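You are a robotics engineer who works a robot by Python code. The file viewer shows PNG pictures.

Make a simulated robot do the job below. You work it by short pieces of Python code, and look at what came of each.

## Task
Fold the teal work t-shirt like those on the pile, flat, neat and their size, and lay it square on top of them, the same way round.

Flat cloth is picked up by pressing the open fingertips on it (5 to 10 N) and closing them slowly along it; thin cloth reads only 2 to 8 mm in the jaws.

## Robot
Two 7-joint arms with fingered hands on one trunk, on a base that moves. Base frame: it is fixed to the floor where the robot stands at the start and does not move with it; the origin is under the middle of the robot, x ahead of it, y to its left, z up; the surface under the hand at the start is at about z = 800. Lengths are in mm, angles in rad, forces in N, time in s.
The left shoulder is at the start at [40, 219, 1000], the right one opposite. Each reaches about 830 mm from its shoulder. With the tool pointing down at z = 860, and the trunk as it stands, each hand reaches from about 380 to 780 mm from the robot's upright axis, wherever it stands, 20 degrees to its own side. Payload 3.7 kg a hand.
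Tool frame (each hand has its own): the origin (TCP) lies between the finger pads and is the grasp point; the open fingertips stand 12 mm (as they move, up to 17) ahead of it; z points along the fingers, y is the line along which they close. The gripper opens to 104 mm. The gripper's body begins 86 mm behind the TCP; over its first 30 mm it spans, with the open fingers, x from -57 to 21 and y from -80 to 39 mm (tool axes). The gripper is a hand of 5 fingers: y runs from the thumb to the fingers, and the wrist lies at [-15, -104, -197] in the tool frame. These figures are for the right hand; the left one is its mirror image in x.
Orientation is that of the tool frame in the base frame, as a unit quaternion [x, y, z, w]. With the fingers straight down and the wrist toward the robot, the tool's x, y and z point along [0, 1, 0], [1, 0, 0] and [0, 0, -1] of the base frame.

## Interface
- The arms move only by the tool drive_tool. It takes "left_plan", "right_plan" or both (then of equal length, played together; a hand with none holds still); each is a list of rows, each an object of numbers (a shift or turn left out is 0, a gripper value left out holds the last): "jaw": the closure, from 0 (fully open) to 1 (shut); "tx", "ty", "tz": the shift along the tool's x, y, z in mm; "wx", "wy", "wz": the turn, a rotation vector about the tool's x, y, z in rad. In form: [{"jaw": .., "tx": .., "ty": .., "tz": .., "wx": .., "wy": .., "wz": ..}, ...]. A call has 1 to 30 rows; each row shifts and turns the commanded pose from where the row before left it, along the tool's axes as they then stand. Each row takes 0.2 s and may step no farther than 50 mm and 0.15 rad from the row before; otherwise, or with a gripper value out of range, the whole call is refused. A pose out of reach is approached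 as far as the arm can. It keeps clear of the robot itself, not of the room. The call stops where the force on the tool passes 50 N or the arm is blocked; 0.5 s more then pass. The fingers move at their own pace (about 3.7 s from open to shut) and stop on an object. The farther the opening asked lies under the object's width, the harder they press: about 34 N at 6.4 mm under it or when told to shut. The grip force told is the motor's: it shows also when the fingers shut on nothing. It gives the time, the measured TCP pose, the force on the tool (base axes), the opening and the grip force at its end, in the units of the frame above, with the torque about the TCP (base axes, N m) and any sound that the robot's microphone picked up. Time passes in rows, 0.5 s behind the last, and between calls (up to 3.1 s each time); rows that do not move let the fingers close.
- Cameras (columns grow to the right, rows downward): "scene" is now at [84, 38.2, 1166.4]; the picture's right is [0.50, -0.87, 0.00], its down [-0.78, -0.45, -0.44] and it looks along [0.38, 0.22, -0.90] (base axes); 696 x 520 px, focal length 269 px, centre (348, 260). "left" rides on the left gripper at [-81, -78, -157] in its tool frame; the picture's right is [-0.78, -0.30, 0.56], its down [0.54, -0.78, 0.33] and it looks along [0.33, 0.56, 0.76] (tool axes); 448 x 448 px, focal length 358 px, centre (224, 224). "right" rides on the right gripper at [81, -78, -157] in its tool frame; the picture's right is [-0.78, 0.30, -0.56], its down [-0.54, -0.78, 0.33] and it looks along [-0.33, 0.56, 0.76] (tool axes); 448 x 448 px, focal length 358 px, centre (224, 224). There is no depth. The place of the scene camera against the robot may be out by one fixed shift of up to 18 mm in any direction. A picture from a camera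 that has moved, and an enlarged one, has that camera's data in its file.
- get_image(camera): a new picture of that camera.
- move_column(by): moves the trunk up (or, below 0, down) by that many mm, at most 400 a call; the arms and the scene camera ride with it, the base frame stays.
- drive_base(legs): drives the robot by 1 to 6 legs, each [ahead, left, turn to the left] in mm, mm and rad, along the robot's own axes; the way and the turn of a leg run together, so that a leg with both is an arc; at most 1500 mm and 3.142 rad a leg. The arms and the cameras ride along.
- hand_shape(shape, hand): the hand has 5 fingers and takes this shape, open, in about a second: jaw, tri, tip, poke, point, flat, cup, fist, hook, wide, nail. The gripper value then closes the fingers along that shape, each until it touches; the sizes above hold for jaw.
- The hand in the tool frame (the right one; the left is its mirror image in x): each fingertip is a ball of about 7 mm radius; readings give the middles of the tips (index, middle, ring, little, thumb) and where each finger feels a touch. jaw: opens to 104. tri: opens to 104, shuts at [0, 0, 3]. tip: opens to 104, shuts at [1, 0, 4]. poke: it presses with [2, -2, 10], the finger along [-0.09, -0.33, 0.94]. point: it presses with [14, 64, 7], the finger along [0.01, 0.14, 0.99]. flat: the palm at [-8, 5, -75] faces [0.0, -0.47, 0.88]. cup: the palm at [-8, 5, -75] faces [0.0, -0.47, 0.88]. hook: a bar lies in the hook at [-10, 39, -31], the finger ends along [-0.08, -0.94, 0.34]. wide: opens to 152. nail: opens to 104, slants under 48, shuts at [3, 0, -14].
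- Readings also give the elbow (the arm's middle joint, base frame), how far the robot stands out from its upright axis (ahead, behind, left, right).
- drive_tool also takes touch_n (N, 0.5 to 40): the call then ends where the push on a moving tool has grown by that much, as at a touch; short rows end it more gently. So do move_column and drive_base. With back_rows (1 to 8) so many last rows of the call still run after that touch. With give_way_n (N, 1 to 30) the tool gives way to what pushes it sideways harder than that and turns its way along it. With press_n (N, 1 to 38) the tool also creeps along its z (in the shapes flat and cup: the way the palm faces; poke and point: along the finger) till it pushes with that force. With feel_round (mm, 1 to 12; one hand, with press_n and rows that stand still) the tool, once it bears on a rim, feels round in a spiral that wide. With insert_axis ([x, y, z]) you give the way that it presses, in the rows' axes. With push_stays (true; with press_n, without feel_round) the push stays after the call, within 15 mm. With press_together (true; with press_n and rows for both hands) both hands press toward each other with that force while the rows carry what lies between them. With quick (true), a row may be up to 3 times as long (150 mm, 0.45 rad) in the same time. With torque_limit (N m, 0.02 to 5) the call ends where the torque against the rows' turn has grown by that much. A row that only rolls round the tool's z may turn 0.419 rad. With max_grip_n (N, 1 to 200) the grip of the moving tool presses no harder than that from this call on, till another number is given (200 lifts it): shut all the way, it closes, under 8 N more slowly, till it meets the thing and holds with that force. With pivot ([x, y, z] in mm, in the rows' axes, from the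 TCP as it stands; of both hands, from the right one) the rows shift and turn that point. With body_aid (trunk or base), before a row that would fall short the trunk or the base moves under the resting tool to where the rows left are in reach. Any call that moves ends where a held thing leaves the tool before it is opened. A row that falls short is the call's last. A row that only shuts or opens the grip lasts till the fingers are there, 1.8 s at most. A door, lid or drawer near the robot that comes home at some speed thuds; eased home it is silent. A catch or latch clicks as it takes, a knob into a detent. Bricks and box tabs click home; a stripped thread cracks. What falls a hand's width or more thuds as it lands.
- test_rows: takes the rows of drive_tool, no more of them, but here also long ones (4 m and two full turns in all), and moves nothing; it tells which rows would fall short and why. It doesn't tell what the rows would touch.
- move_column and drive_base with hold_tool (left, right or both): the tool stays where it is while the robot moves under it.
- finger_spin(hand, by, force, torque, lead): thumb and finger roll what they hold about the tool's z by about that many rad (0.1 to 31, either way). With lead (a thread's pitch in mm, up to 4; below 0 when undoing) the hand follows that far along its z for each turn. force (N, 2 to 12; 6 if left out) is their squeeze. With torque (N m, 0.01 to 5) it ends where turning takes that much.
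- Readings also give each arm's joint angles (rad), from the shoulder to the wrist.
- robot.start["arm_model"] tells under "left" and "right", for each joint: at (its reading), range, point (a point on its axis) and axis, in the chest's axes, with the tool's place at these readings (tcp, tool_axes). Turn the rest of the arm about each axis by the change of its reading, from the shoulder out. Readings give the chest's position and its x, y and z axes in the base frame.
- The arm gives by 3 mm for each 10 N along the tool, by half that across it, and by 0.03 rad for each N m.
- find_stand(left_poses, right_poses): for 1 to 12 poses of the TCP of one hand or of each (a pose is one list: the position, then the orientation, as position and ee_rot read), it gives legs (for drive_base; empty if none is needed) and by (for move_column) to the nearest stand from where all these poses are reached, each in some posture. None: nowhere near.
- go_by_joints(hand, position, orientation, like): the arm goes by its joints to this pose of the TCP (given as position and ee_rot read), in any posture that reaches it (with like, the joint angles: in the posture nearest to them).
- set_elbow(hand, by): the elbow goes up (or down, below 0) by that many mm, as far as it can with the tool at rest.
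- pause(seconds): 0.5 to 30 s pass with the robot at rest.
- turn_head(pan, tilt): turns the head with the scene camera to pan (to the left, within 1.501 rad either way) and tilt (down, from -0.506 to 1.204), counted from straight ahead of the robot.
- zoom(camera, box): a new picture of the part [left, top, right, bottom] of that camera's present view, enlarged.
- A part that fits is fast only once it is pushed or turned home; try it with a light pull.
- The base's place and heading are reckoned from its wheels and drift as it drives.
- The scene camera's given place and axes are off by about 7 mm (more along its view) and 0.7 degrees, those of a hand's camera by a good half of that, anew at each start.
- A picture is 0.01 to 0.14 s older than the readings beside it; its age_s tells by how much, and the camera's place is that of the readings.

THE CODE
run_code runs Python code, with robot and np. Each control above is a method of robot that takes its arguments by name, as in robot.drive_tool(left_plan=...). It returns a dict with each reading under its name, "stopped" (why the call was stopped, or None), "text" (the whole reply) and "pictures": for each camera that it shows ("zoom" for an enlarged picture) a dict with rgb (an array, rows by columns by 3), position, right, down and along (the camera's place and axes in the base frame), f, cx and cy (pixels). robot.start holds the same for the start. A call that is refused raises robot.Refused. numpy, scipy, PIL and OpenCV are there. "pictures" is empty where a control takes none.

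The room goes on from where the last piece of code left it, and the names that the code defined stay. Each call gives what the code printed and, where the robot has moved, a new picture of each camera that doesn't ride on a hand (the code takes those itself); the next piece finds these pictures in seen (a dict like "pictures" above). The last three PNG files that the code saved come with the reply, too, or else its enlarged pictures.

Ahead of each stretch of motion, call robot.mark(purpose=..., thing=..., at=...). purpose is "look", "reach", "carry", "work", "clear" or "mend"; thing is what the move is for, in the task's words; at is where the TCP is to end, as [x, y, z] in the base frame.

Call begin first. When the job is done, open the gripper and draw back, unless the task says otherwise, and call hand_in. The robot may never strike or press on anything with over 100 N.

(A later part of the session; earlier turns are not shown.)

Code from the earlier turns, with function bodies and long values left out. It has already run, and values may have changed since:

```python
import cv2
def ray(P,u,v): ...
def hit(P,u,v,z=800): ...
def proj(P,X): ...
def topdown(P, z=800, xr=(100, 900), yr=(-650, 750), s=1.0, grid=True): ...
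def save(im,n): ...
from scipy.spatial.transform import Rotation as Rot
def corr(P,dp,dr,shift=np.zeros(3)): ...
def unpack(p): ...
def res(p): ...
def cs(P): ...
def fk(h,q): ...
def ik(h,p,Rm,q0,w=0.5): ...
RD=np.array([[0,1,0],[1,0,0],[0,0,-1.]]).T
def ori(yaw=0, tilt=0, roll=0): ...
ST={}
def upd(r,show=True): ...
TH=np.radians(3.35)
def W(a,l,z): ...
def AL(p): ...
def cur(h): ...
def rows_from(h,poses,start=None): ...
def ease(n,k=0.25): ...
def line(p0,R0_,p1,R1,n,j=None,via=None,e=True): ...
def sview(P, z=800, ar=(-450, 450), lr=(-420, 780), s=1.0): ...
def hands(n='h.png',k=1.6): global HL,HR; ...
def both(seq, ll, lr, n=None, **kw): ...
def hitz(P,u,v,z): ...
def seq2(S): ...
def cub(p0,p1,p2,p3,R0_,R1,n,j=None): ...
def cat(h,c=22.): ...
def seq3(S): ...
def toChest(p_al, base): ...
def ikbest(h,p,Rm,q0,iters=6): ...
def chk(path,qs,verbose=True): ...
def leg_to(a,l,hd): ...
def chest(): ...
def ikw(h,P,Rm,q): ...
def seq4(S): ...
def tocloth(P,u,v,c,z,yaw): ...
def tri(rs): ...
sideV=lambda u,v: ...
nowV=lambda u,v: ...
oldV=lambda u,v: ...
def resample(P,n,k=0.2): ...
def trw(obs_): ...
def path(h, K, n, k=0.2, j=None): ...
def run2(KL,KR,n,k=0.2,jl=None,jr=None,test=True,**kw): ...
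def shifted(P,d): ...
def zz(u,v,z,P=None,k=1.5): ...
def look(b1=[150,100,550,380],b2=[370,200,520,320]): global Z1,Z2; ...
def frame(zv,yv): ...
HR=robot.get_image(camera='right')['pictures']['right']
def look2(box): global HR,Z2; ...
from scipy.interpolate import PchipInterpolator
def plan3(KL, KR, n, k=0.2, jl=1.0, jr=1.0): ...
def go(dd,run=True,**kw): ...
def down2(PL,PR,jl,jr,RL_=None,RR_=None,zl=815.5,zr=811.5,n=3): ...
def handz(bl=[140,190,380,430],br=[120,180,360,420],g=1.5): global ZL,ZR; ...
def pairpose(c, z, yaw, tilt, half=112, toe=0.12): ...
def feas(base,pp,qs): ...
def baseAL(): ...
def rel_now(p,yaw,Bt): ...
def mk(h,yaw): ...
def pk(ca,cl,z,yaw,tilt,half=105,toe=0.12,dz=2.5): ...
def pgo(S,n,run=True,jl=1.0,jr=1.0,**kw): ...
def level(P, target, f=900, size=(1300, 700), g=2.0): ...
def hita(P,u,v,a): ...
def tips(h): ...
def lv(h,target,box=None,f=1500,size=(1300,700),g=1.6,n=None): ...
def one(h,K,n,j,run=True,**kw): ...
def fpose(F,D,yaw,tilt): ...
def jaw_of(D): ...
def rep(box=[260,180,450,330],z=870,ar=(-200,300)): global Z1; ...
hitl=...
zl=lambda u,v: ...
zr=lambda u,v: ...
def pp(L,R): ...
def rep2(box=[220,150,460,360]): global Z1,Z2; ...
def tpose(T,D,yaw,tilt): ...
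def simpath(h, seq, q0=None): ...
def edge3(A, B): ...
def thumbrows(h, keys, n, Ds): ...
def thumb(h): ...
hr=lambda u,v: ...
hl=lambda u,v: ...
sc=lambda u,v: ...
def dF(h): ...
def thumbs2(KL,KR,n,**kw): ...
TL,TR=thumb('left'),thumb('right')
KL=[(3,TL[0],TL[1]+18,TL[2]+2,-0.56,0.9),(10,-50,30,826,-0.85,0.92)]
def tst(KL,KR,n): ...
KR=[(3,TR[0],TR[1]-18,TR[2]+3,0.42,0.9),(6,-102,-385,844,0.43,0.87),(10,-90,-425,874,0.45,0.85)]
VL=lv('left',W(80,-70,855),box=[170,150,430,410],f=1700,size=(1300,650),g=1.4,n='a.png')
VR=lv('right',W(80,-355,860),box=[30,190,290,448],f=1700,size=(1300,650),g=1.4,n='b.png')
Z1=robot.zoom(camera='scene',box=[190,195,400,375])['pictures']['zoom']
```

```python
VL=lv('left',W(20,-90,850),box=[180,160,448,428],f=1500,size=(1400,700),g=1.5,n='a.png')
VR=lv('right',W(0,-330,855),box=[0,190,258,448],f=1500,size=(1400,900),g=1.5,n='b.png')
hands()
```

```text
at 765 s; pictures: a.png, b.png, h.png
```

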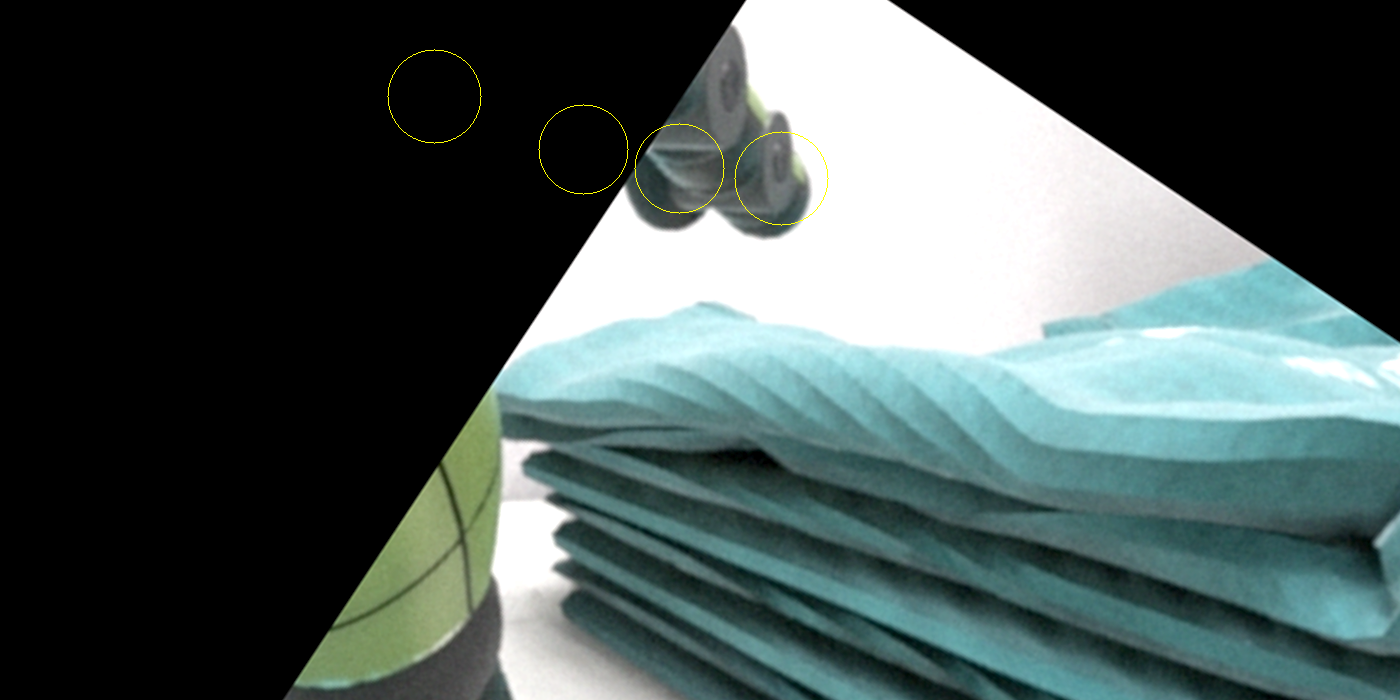

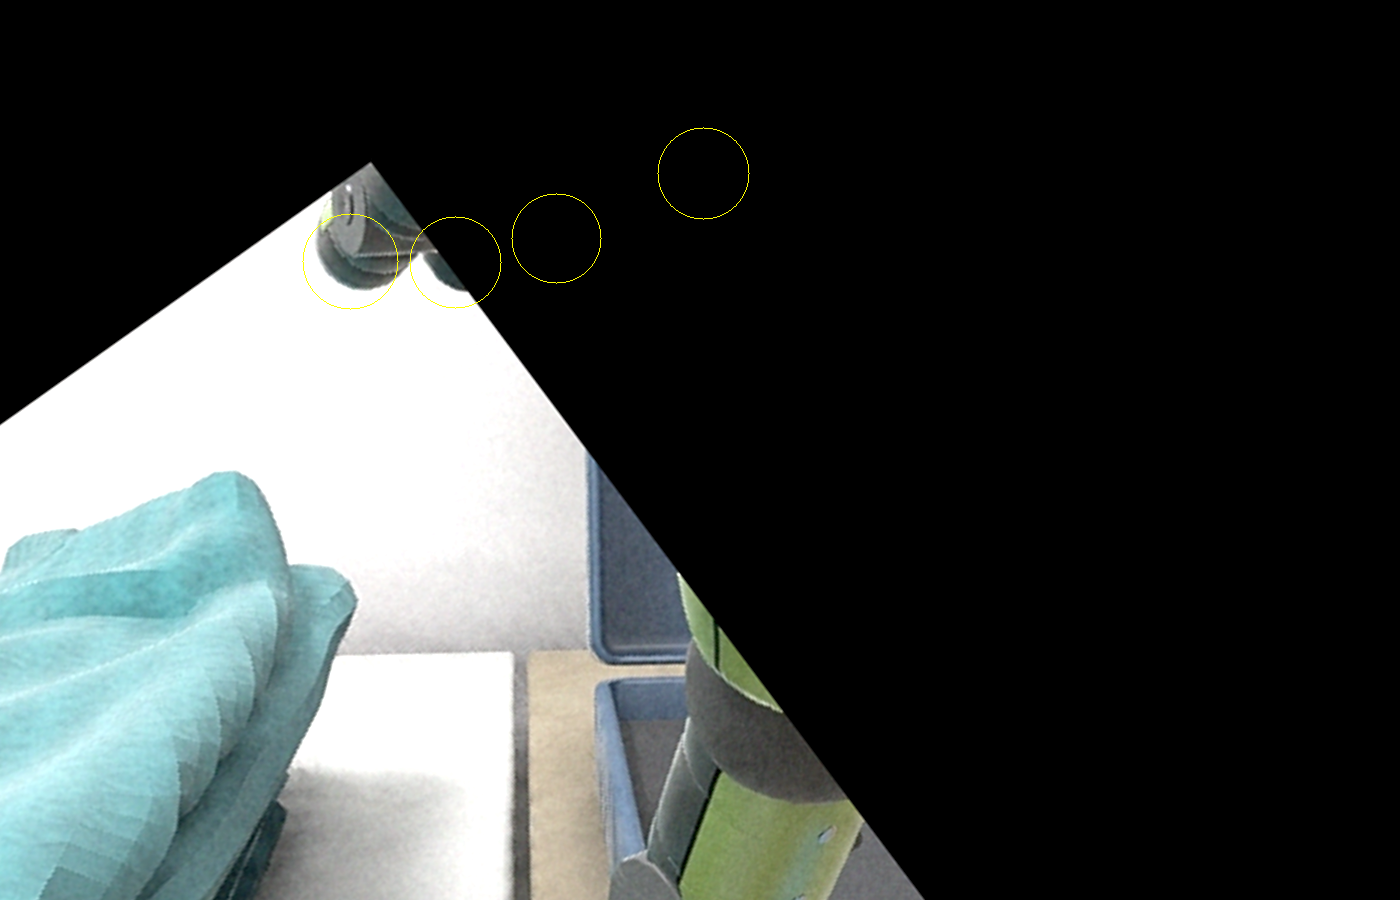

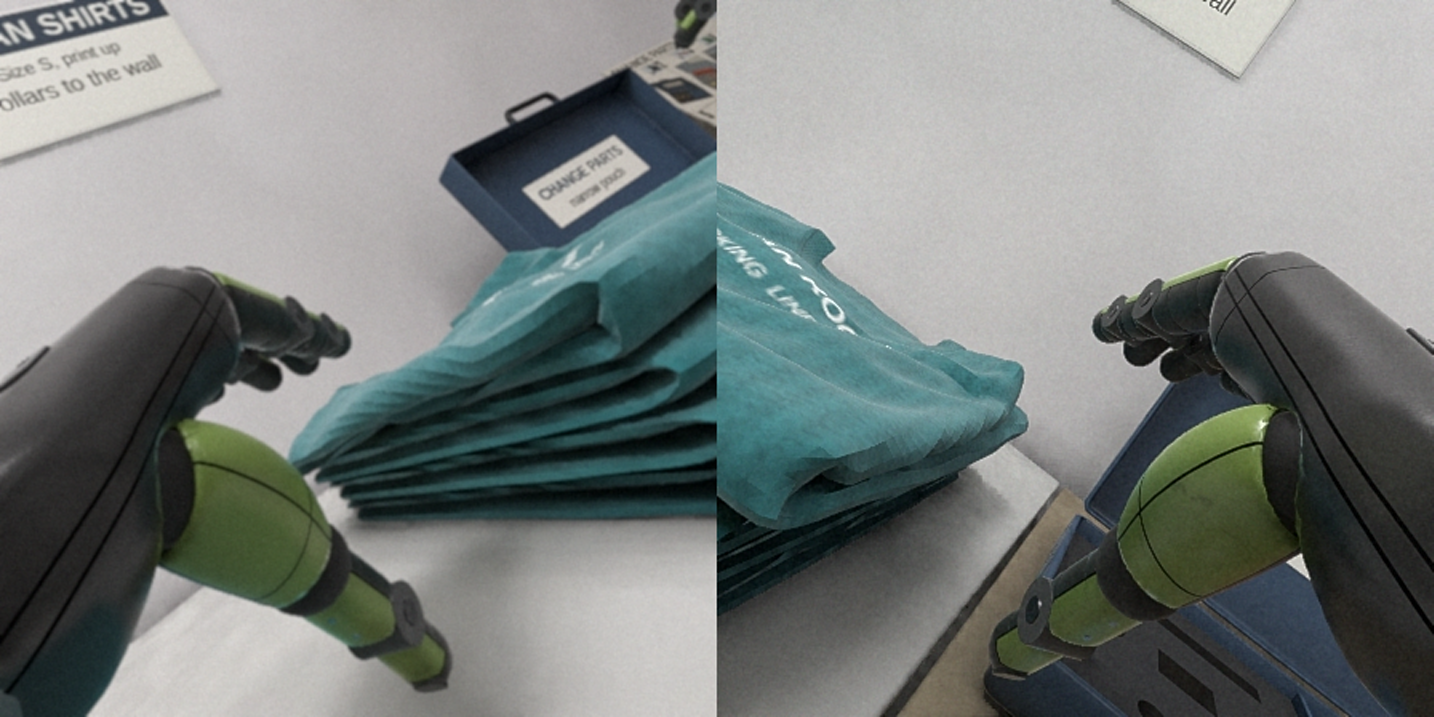

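```python
Pc=cs(Z1)
def tv(a,l,z=870): 
    u,v=proj(Pc,W(a,l,z)); return (Pc,float(u),float(v))
hr=lambda u,v:(HR,(u-717)/1.6,v/1.6); hl=lambda u,v:(HL,u/1.6,v/1.6)
print('hemR',trw([(VR,357,600),tv(190,-364)]))
print('peak',trw([(VR,230,472),hl(510,252)]),trw([(VR,230,472),tv(215,-348)]))
print('shR edge',[hita(VR,290,600,a) for a in (140,170,190)])
print('pile FR',[hitz(VR,283,803,z) for z in (812,830,845)])
print('shL',trw([hl(291,458),tv(175,-49)]))
print('neckL',trw([(VL,705,303),tv(230,-130)]),trw([hr(818,228),tv(230,-130)]))
print('pile FL',[hitz(VL,524,463,z) for z in (845,850,855)],[hitz(VL,555,537,z) for z in (826,830)],[hitz(VL,561,605,z) for z in (808,812)])
print('left profile',[hitl(VL,u,v,-62) for u,v in [(560,345),(700,340),(850,348),(1000,370),(1100,415),(1300,420)]])
print('mid hump',[hita(VL,1180,328,a) for a in (50,80,110)])
print('fold',trw([hl(600,283),tv(-93,-70)]),trw([hl(620,357),tv(-100,-75)]))
```

```text
hemR (array([ 199., -365.,  860.]), [3, 3])
peak (array([ 181., -330.,  901.]), [2, 2]) (array([ 177., -333.,  901.]), [2, 2])
shR edge [array([ 140., -351.,  872.]), array([ 170., -347.,  865.]), array([ 190., -344.,  860.])]
pile FR [array([ 156., -345.,  812.]), array([ 108., -352.,  830.]), array([  68., -358.,  845.])]
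shL (array([177., -47., 870.]), [2, 2])
neckL (array([ 215., -127.,  887.]), [4, 4]) (array([ 199., -127.,  891.]), [5, 5])
pile FL [array([199., -59., 845.]), array([166., -48., 850.]), array([133., -37., 855.])] [array([185., -63., 826.]), array([165., -56., 830.])] [array([180., -63., 808.]), array([164., -57., 812.])]
left profile [array([178., -62., 880.]), array([ 89., -62., 886.]), array([ 27., -62., 888.]), array([-18., -62., 888.]), array([-40., -62., 883.]), array([-75., -62., 886.])]
mid hump [array([  50., -160.,  888.]), array([  80., -188.,  886.]), array([ 110., -216.,  884.])]
fold (array([-94., -69., 881.]), [5, 5]) (array([-86., -70., 857.]), [6, 6])
at 765 s; pictures: none, as the robot has not moved
```

```python
IDX={'left':np.array([-5.7,58.9,3.9]),'right':np.array([5.7,58.9,3.9])}
def ik_(h,I,yaw,tilt,roll):
    R=ori(TH+yaw,tilt,roll); p=W(*I)-R@IDX[h]; return (*AL(p),p[2],yaw,tilt,roll)
L1=ik_('left',(188,-26,836),0.05,0.05,-0.12); R0_=ik_('right',(188,-381,890),-0.03,0.08,0.12); R1=ik_('right',(188,-381,829),-0.03,0.05,0.12)
print(np.round(L1,2),np.round(R1,2))
KLw=[(50,0,880,-0.42,0.52,-0.06),(112,-12,865,-0.05,0.14,-0.11),L1]
KRw=[(40,-398,925,0.22,0.48,0.06),R0_,R1]
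dd=plan3(KLw,KRw,16,jl=0.0,jr=0.0)
go(dd,run=False)
```

```text
[128.76 -23.18 836.26   0.05   0.05  -0.12] [ 128.83 -385.    829.26   -0.03    0.05    0.12]
max step 23.3 0.11 every row is in reach
at 765 s; pictures: scene
```

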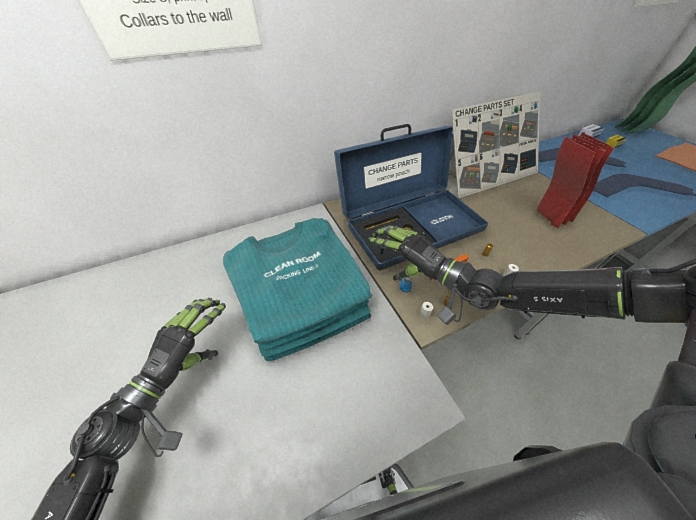

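```python
R0_=ik_('right',(188,-380,890),-0.03,0.08,0.12); R1=ik_('right',(188,-380,831),-0.03,0.05,0.12)
KRw=[(40,-398,925,0.22,0.48,0.06),R0_,R1]
robot.mark(purpose='work',thing='sides of the folded teal t-shirt, to square them with the pile',at=[float(x) for x in W(129,-357,842)])
go(plan3(KLw,KRw,16,jl=0.0,jr=0.0))
for h in('left','right'): print([np.r_[AL(t),t[2]].round() for t in tips(h)],ST[h+'_elbow'])
hands()
Z1=robot.zoom(camera='scene',box=[190,195,400,375])['pictures']['zoom']; save(cv2.resize(Z1['rgb'],None,fx=1.7,fy=1.7,interpolation=cv2.INTER_CUBIC),'z.png')
```

```text
t 769.8 stopped None base [2.4, -293.4, -0.152] chest z 1212.0
  left [629.1, -194.9, 836.1] yaw/roll/tilt [ 0.106 -0.118  0.052] F [-0.2, 0.7, 0.7] w 99.0 g 0.1 q [0.897, 0.618, -1.143, 1.487, 0.438, -1.107, 1.225]
  right [650.6, -553.1, 830.7] yaw/roll/tilt [0.033 0.12  0.049] F [-0.4, 0.4, 0.2] w 103.8 g 0.1 q [1.515, 0.344, -2.292, 0.939, 1.674, -0.274, 0.628]
  extra {"left joints allow a turn about the tool's z of": [0.873, -1.745], "right joints allow a turn about the tool's z of": [0.0, 0.0], 'stops so far': 1}
[array([186., -27., 837.]), array([186., -10., 834.]), array([186.,   6., 836.]), array([181.,  24., 852.]), array([ 70., -28., 832.])] [316.0, 50.9, 1051.1]
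[array([ 188., -379.,  830.]), array([ 188., -395.,  828.]), array([ 188., -411.,  831.]), array([ 184., -430.,  847.]), array([  70., -380.,  826.])] [296.0, -654.0, 1182.9]
at 770 s; pictures: scene, h.png, z.png
```

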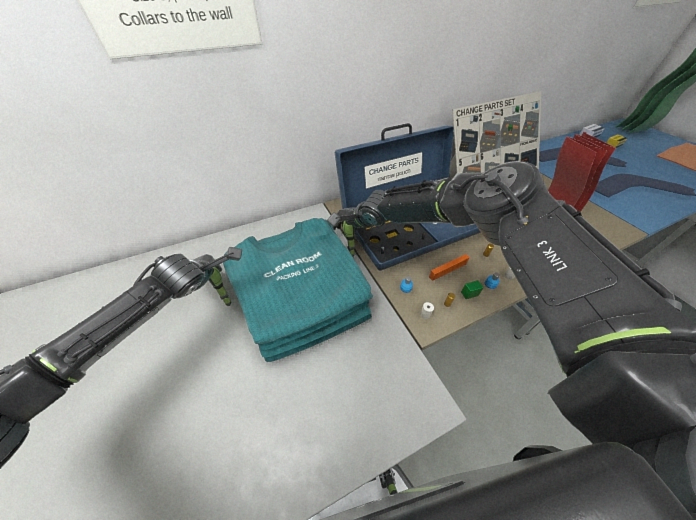

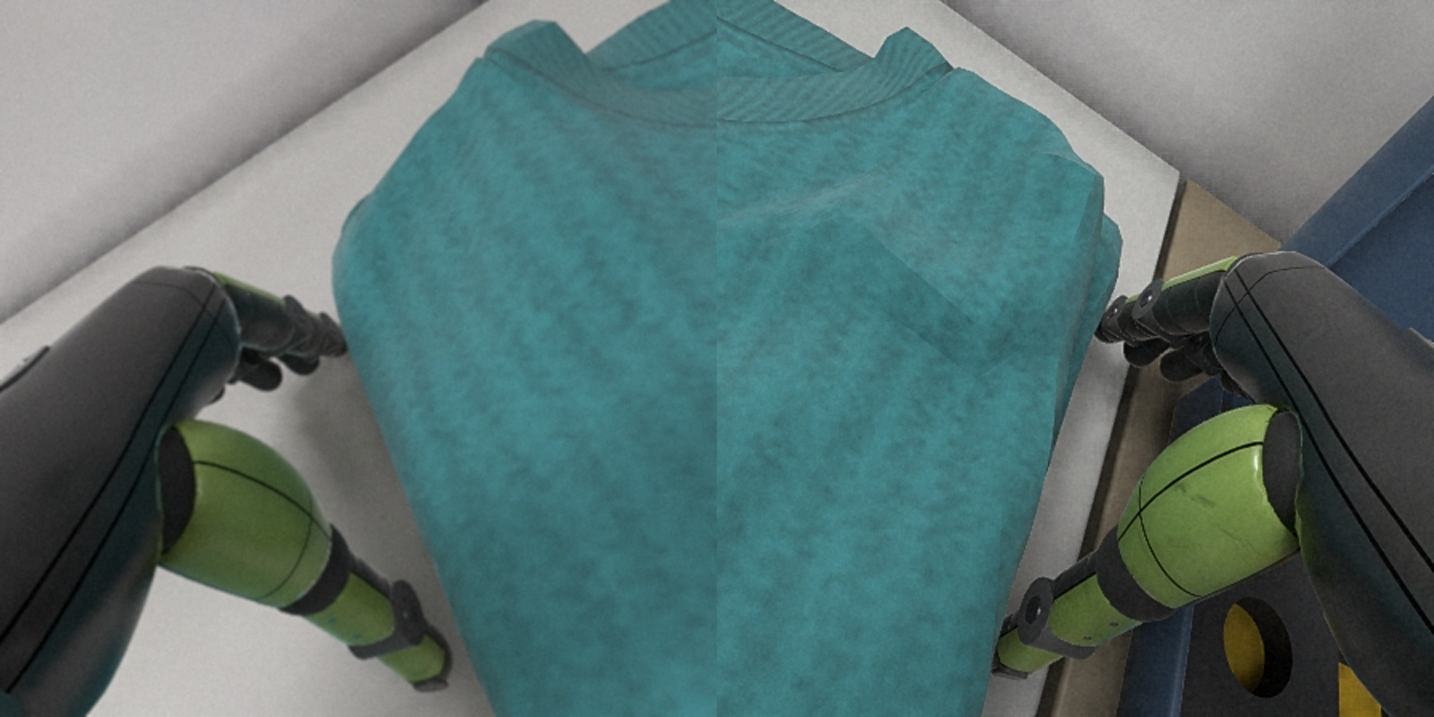

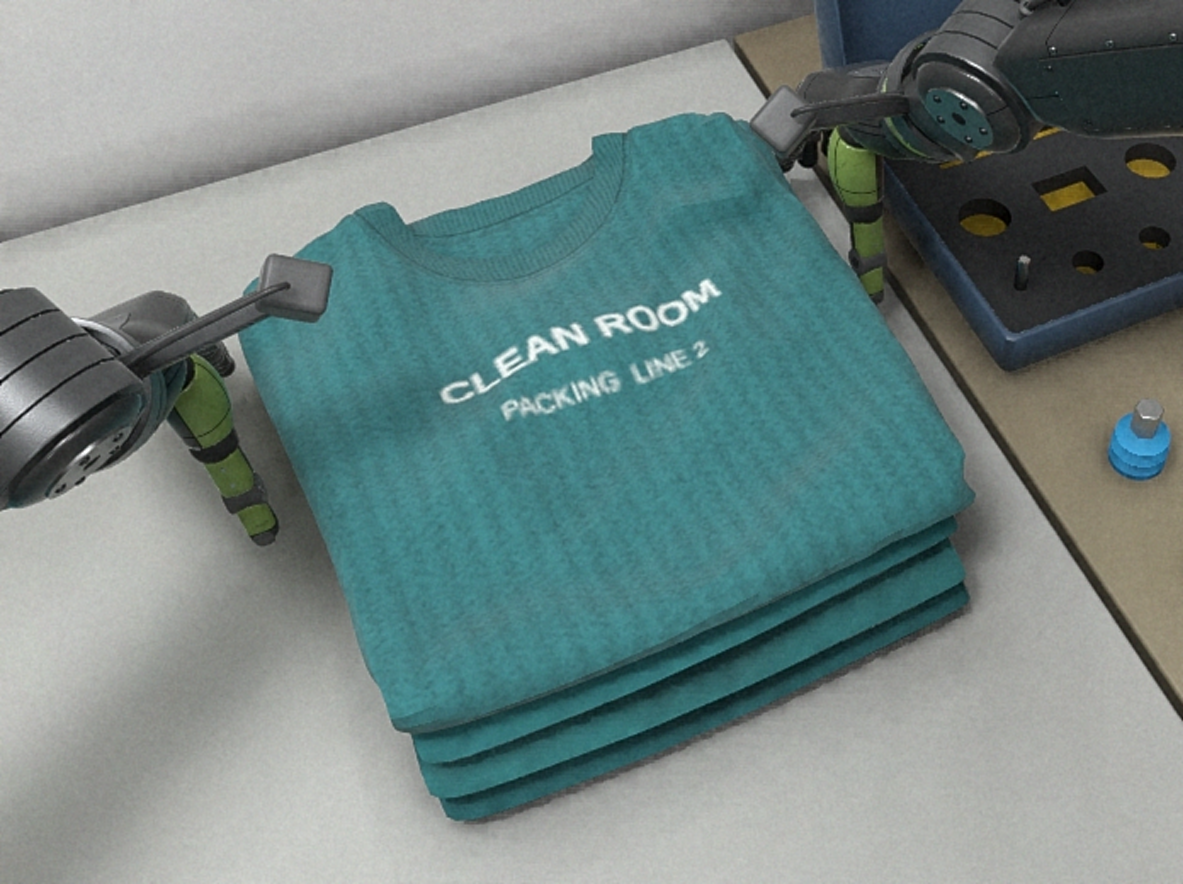

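```python
F0={h:np.array(ST[h+'_wrist_force']) for h in('left','right')}
L2=ik_('left',(188,-53,838),0.05,0.05,-0.12); R2=ik_('right',(188,-351,843),-0.03,0.05,0.12)
go(plan3([L2],[R2],8,jl=0.0,jr=0.0),touch_n=4)
print(dF('left'),dF('right'))
for h in('left','right'): print([np.r_[AL(t),t[2]].round() for t in tips(h)])
hands()
Z1=robot.zoom(camera='scene',box=[190,195,400,375])['pictures']['zoom']; save(cv2.resize(Z1['rgb'],None,fx=1.7,fy=1.7,interpolation=cv2.INTER_CUBIC),'z.png')
save(sview(cs(Z1),z=870,ar=(-180,300),lr=(-450,20),s=2.0),'z2.png')
```

```text
t 772.6 stopped None base [2.4, -293.5, -0.152] chest z 1212.0
  left [631.4, -221.2, 838.3] yaw/roll/tilt [ 0.106 -0.126  0.049] F [0.5, 1.8, 0.9] w 99.0 g 0.1 q [0.915, 0.552, -1.148, 1.452, 0.428, -1.131, 1.239]
  right [649.5, -525.8, 842.3] yaw/roll/tilt [0.024 0.121 0.05 ] F [-0.3, -0.2, 0.1] w 103.8 g 0.1 q [1.491, 0.363, -2.129, 1.007, 1.368, -0.389, 0.838]
  extra {'left_touch': [[-13.1, 54.0, -4.8], None, None, None, None], "left joints allow a turn about the tool's z of": [0.873, -1.571], "right joints allow a turn about the tool's z of": [1.222, 0.0], 'stops so far': 1}
[0.8 1.1 0.2] [ 0.1 -0.6 -0.1]
[array([186., -54., 839.]), array([187., -36., 836.]), array([187., -21., 838.]), array([182.,  -3., 853.]), array([ 71., -54., 834.])]
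[array([ 188., -352.,  842.]), array([ 188., -368.,  840.]), array([ 188., -384.,  842.]), array([ 184., -403.,  859.]), array([  71., -352.,  838.])]
at 773 s; pictures: scene, h.png, z.png, z2.png
```

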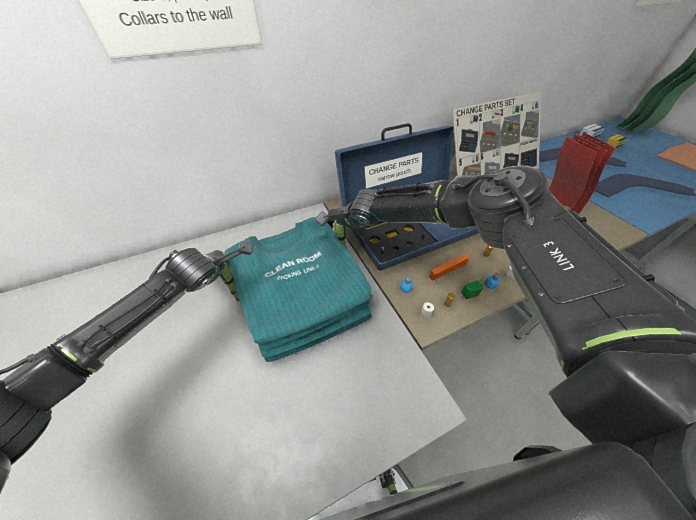

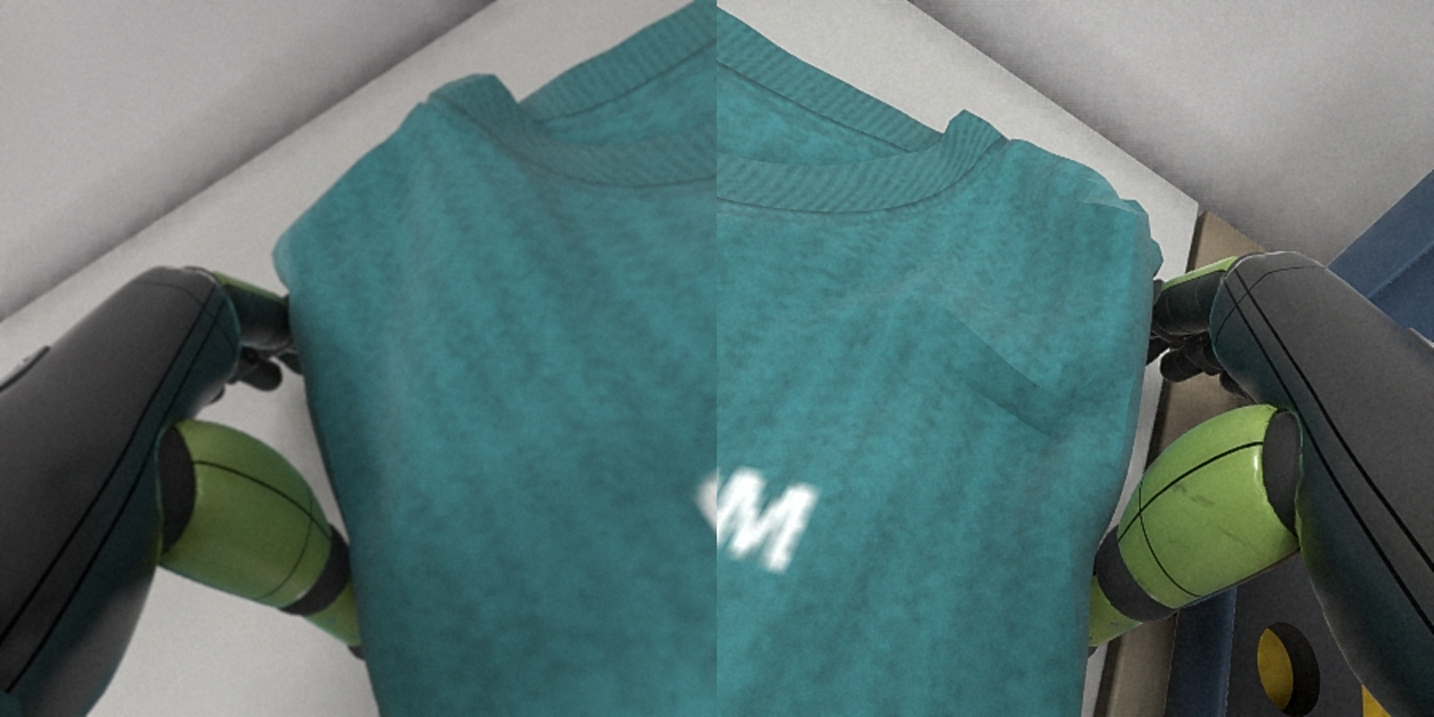

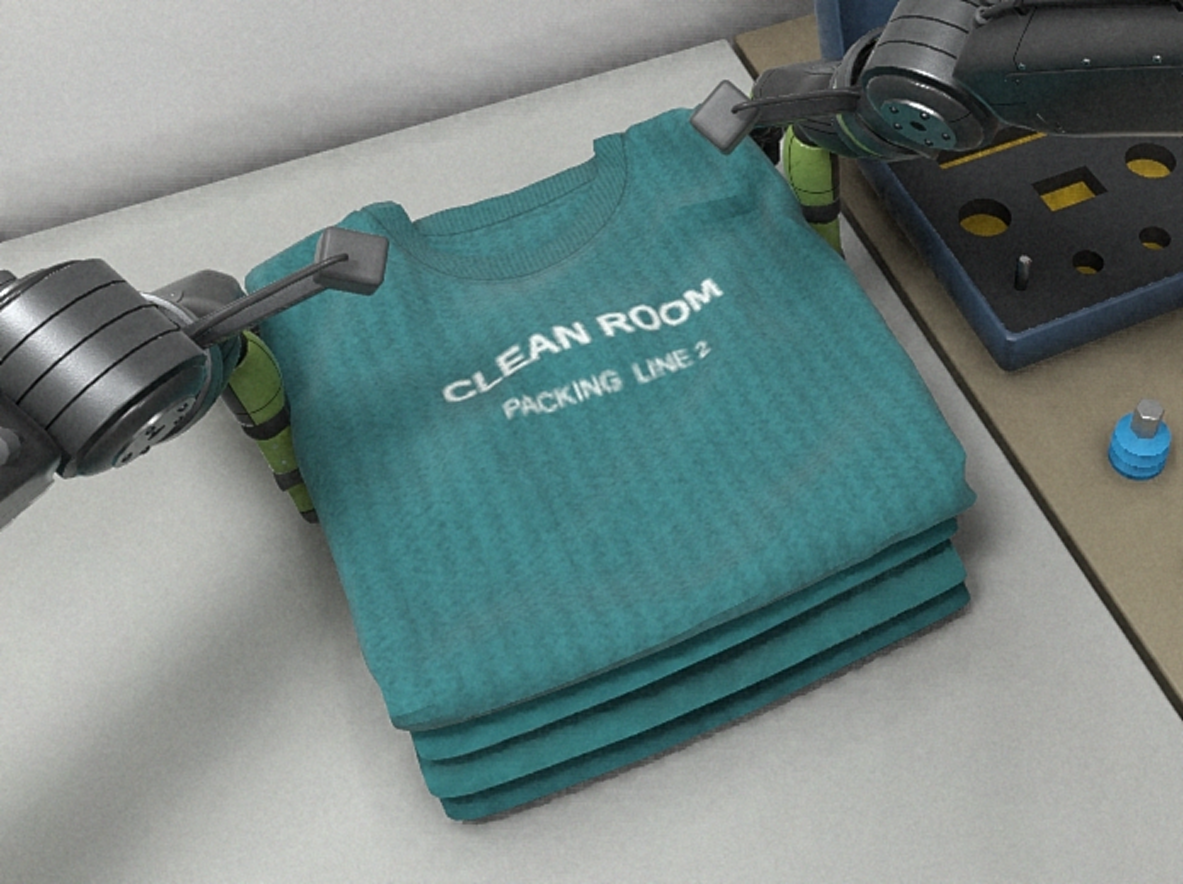

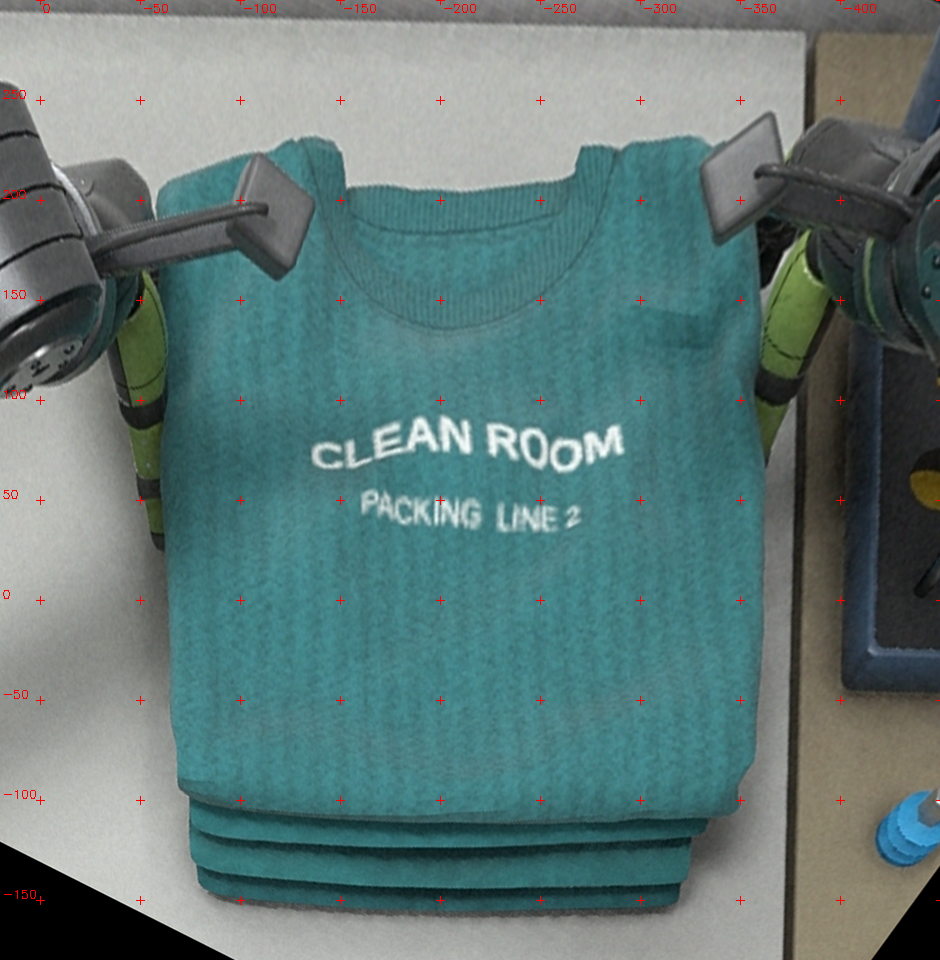

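```python
Pc=cs(Z1)
print('shL',trw([hl(277,243),tv(205,-59)]))
print('neckL',trw([hl(495,76),tv(224,-150)]))
print('neckR',trw([hr(964,111),tv(226,-270)]),'seamR',trw([hr(1008,141),tv(227,-288)]))
print('shR',[hitz(*hr(1140,203),z) for z in (895,905,915)],'hemR',[hitz(*hr(1160,255),z) for z in (860,870,880)])
print('ridge',trw([hr(948,307),tv(144,-307)]))
print(AL(HL['position']),HL['position'][2],AL(HR['position']),HR['position'][2])
```

```text
shL (array([183., -62., 891.]), [1, 1])
neckL (array([ 241., -150.,  857.]), [1, 1])
neckR (array([ 225., -270.,  868.]), [2, 2]) seamR (array([ 228., -288.,  866.]), [3, 3])
shR [array([ 196., -333.,  895.]), array([ 182., -329.,  905.]), array([ 168., -325.,  915.])] hemR [array([ 222., -361.,  860.]), array([ 210., -356.,  870.]), array([ 198., -351.,  880.])]
ridge (array([ 118., -296.,  899.]), [3, 3])
[  46.612 -115.822] 1001.3 [  45.141 -289.833] 1004.9
at 773 s; pictures: none, as the robot has not moved
```

```python
L3=ik_('left',(188,-28,838),0.05,0.05,-0.12); R3=ik_('right',(188,-378,841),-0.03,0.05,0.12)
go(plan3([L3],[R3],6,jl=0.0,jr=0.0))
hands()
Z1=robot.zoom(camera='scene',box=[190,195,400,375])['pictures']['zoom']
save(sview(cs(Z1),z=870,ar=(-180,300),lr=(-450,20),s=2.0),'z2.png')
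a=sview(HL,z=868,ar=(40,260),lr=(-130,-10),s=3.5); b=sview(HR,z=862,ar=(40,260),lr=(-400,-280),s=3.5); save(np.hstack([a,b]),'a.png')
```

```text
t 774.2 stopped None base [2.4, -293.5, -0.152] chest z 1212.0
  left [628.6, -195.9, 838.3] yaw/roll/tilt [ 0.115 -0.113  0.045] F [-0.1, 0.4, 0.8] w 99.0 g 0.1 q [0.899, 0.611, -1.134, 1.487, 0.445, -1.126, 1.22]
  right [650.6, -552.4, 841.6] yaw/roll/tilt [0.035 0.121 0.047] F [-0.4, 0.2, -0.2] w 103.8 g 0.0 q [1.463, 0.407, -2.079, 0.965, 1.487, -0.387, 0.642]
  extra {"left joints allow a turn about the tool's z of": [1.92, -1.745], "right joints allow a turn about the tool's z of": [0.0, 0.0], 'stops so far': 1}
at 774 s; pictures: scene, h.png, z2.png, a.png
```

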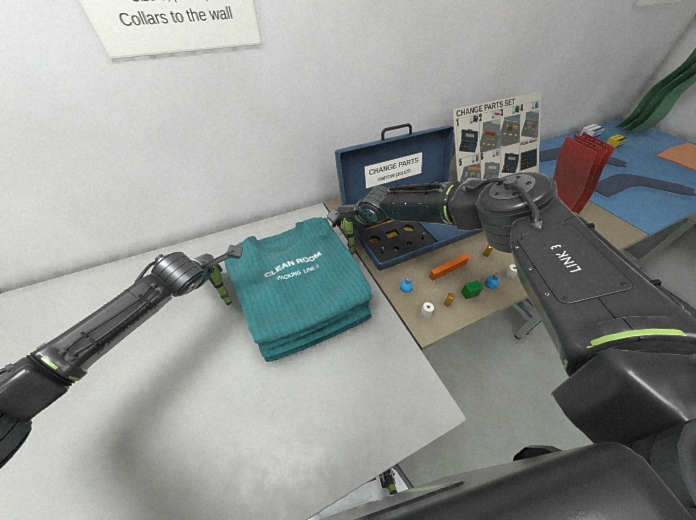

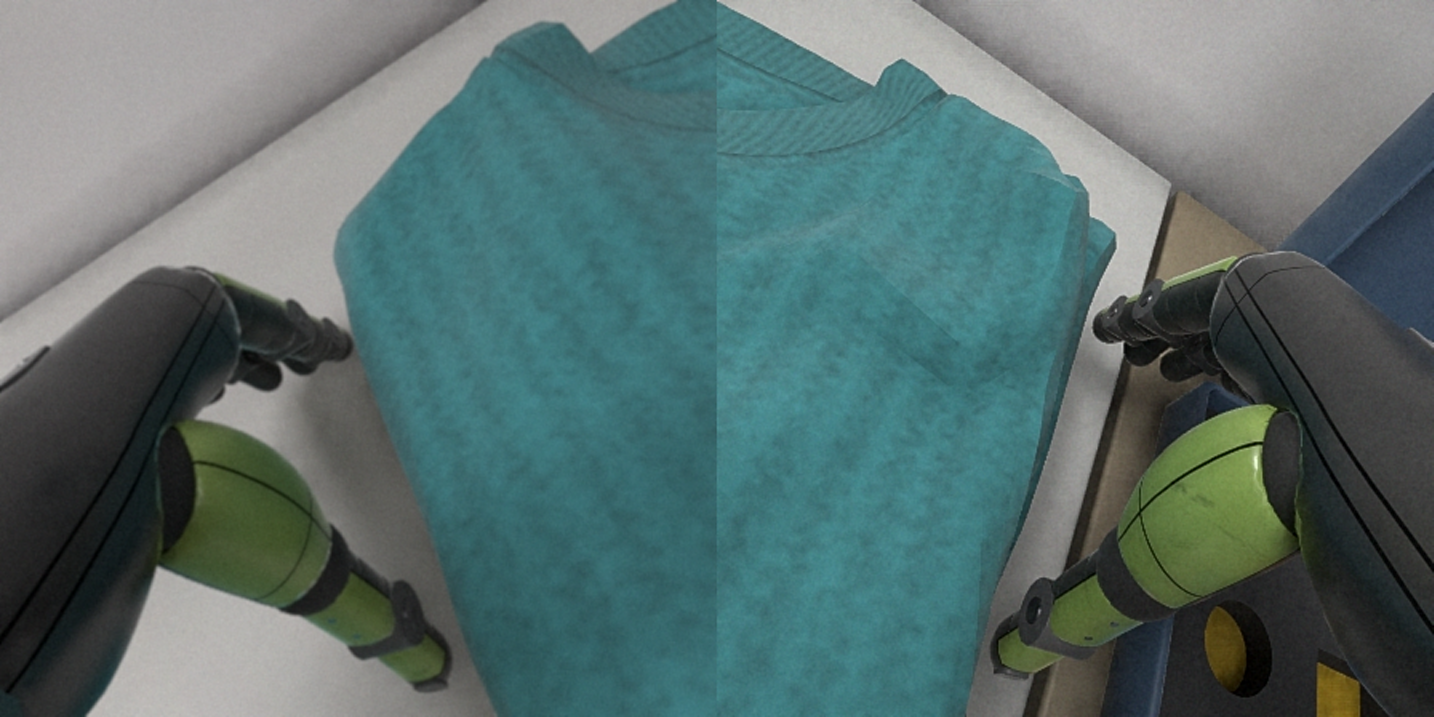

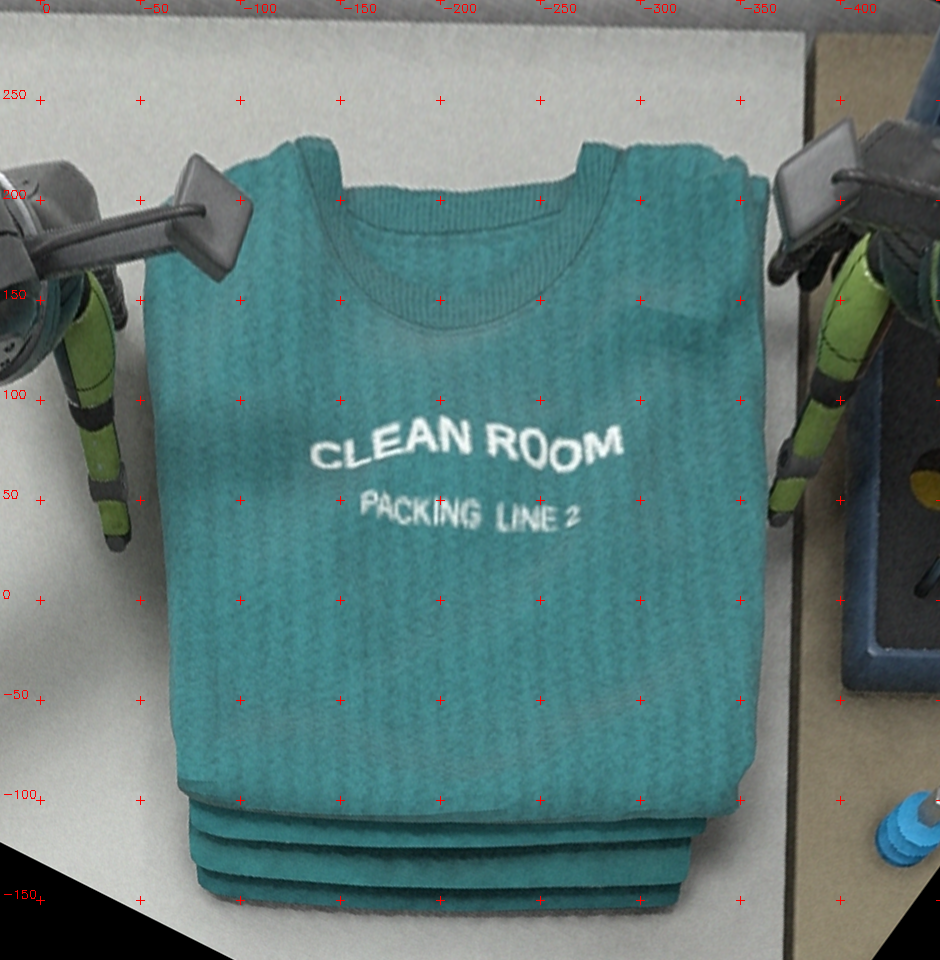

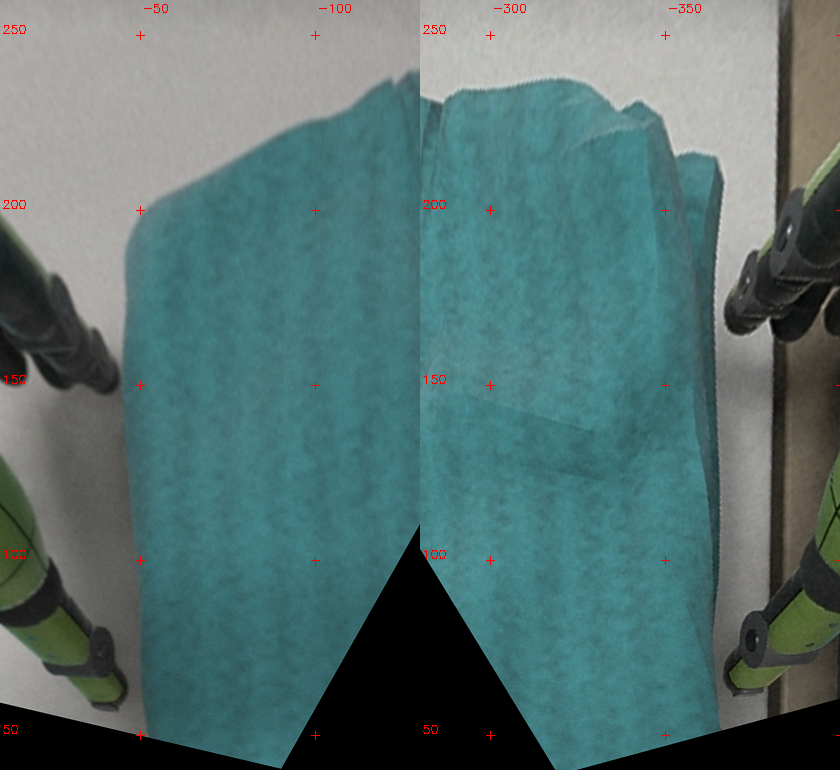

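```python
def keyrows(h,keys,n,jaw=None):
    # keys: (row, index a,l,z, yaw,tilt,roll); starts at the present pose
    p,R=cur(h); I=p+R@IDX[h]; e=Rot.from_matrix(R@RD.T).as_euler('ZXY')
    K=np.array([(0,*AL(I),I[2],e[0]-TH,-e[2],e[1])]+list(keys),float); f=PchipInterpolator(K[:,0],K[:,1:]); out=[]
    for i in range(1,n+1):
        x=f(min(i,K[-1,0])); Rm=ori(TH+x[3],x[4],x[5]); out.append((W(*x[:3])-Rm@IDX[h],Rm,jaw))
    return rows_from(h,out)
F0={h:np.array(ST[h+'_wrist_force']) for h in('left','right')}
KL=[(7,188,-33,867,0.05,0.0,0.0),(12,188,-42,867,0.05,0.0,0.0),(20,188,-68,866,0.05,0.0,0.0)]
KR=[(4,182,-378,912,-0.03,0.0,0.06),(8,176,-318,922,0.0,-0.08,0.0),(13,176,-311,891,0.0,-0.08,0.0),(20,185,-325,885,0.0,-0.08,0.0)]
dd=dict(left_plan=keyrows('left',KL,20),right_plan=keyrows('right',KR,20))
go(dd,run=False)
```

```text
max step 25.1 0.035 every row is in reach
at 774 s; pictures: scene
```

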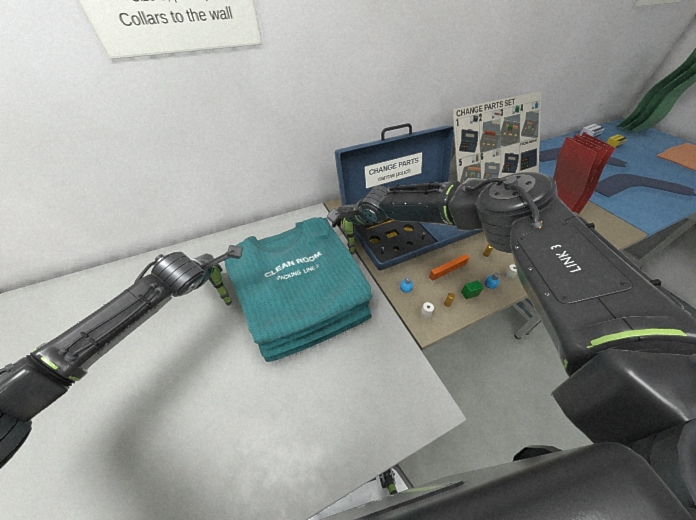

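```python
robot.mark(purpose='work',thing='shoulders of the folded teal t-shirt, to smooth and square them',at=[float(x) for x in W(126,-331,893)])
go({k_:v[:8] for k_,v in dd.items()})
go({k_:v[8:] for k_,v in dd.items()},touch_n=3.5)
print(dF('left'),dF('right'))
for h in('left','right'): print([np.r_[AL(t),t[2]].round() for t in tips(h)])
hands()
Z1=robot.zoom(camera='scene',box=[190,195,400,375])['pictures']['zoom']
save(sview(cs(Z1),z=870,ar=(-180,300),lr=(-450,20),s=2.0),'z2.png')
```

```text
t 776.2 stopped None base [2.4, -293.5, -0.152] chest z 1213.1
  left [630.7, -201.5, 870.8] yaw/roll/tilt [ 0.105 -0.     0.006] F [0.1, 0.6, 0.8] w 99.0 g 0.2 q [1.0, 0.557, -1.152, 1.471, 0.503, -1.297, 1.133]
  right [635.5, -493.4, 930.5] yaw/roll/tilt [ 0.057 -0.009 -0.077] F [-0.2, 0.5, -0.1] w 103.8 g 0.1 q [1.689, 0.312, -2.093, 1.126, 1.48, -0.728, 0.757]
  extra {"left joints allow a turn about the tool's z of": [1.92, -1.571], "right joints allow a turn about the tool's z of": [1.222, -0.873], 'stops so far': 1}
t 779.7 stopped stopped in row 12 (left hand): the force on the tool changed by as much as was asked; the commanded pose now lies on the row's line, as far along as the tool got base [2.4, -293.5, -0.152] chest z 1211.8
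  left [632.9, -233.8, 871.4] yaw/roll/tilt [ 0.105 -0.     0.006] F [0.1, 0.8, 1.7] w 97.9 g 0.1 q [1.016, 0.469, -1.159, 1.417, 0.476, -1.325, 1.15]
  right [644.0, -499.4, 893.2] yaw/roll/tilt [ 0.057 -0.006 -0.077] F [-0.6, 0.6, 0.3] w 103.8 g 0.1 q [1.609, 0.278, -2.107, 1.019, 1.494, -0.668, 0.707]
  extra {"left joints allow a turn about the tool's z of": [1.92, -1.396], "right joints allow a turn about the tool's z of": [1.047, -0.873], 'stops so far': 1, 'stopped in row 12 (left hand)': "the force on the tool changed by as much as was asked; the commanded pose now lies on the row's line, as far along as the tool got"}
[0.2 0.4 0.9] [-0.2  0.4  0.5]
[array([191., -68., 870.]), array([188., -49., 868.]), array([188., -34., 872.]), array([183., -18., 890.]), array([ 71., -66., 870.])]
[array([ 184., -323.,  885.]), array([ 184., -340.,  884.]), array([ 185., -355.,  889.]), array([ 184., -372.,  908.]), array([  67., -328.,  896.])]
at 780 s; pictures: scene, h.png, z2.png
```

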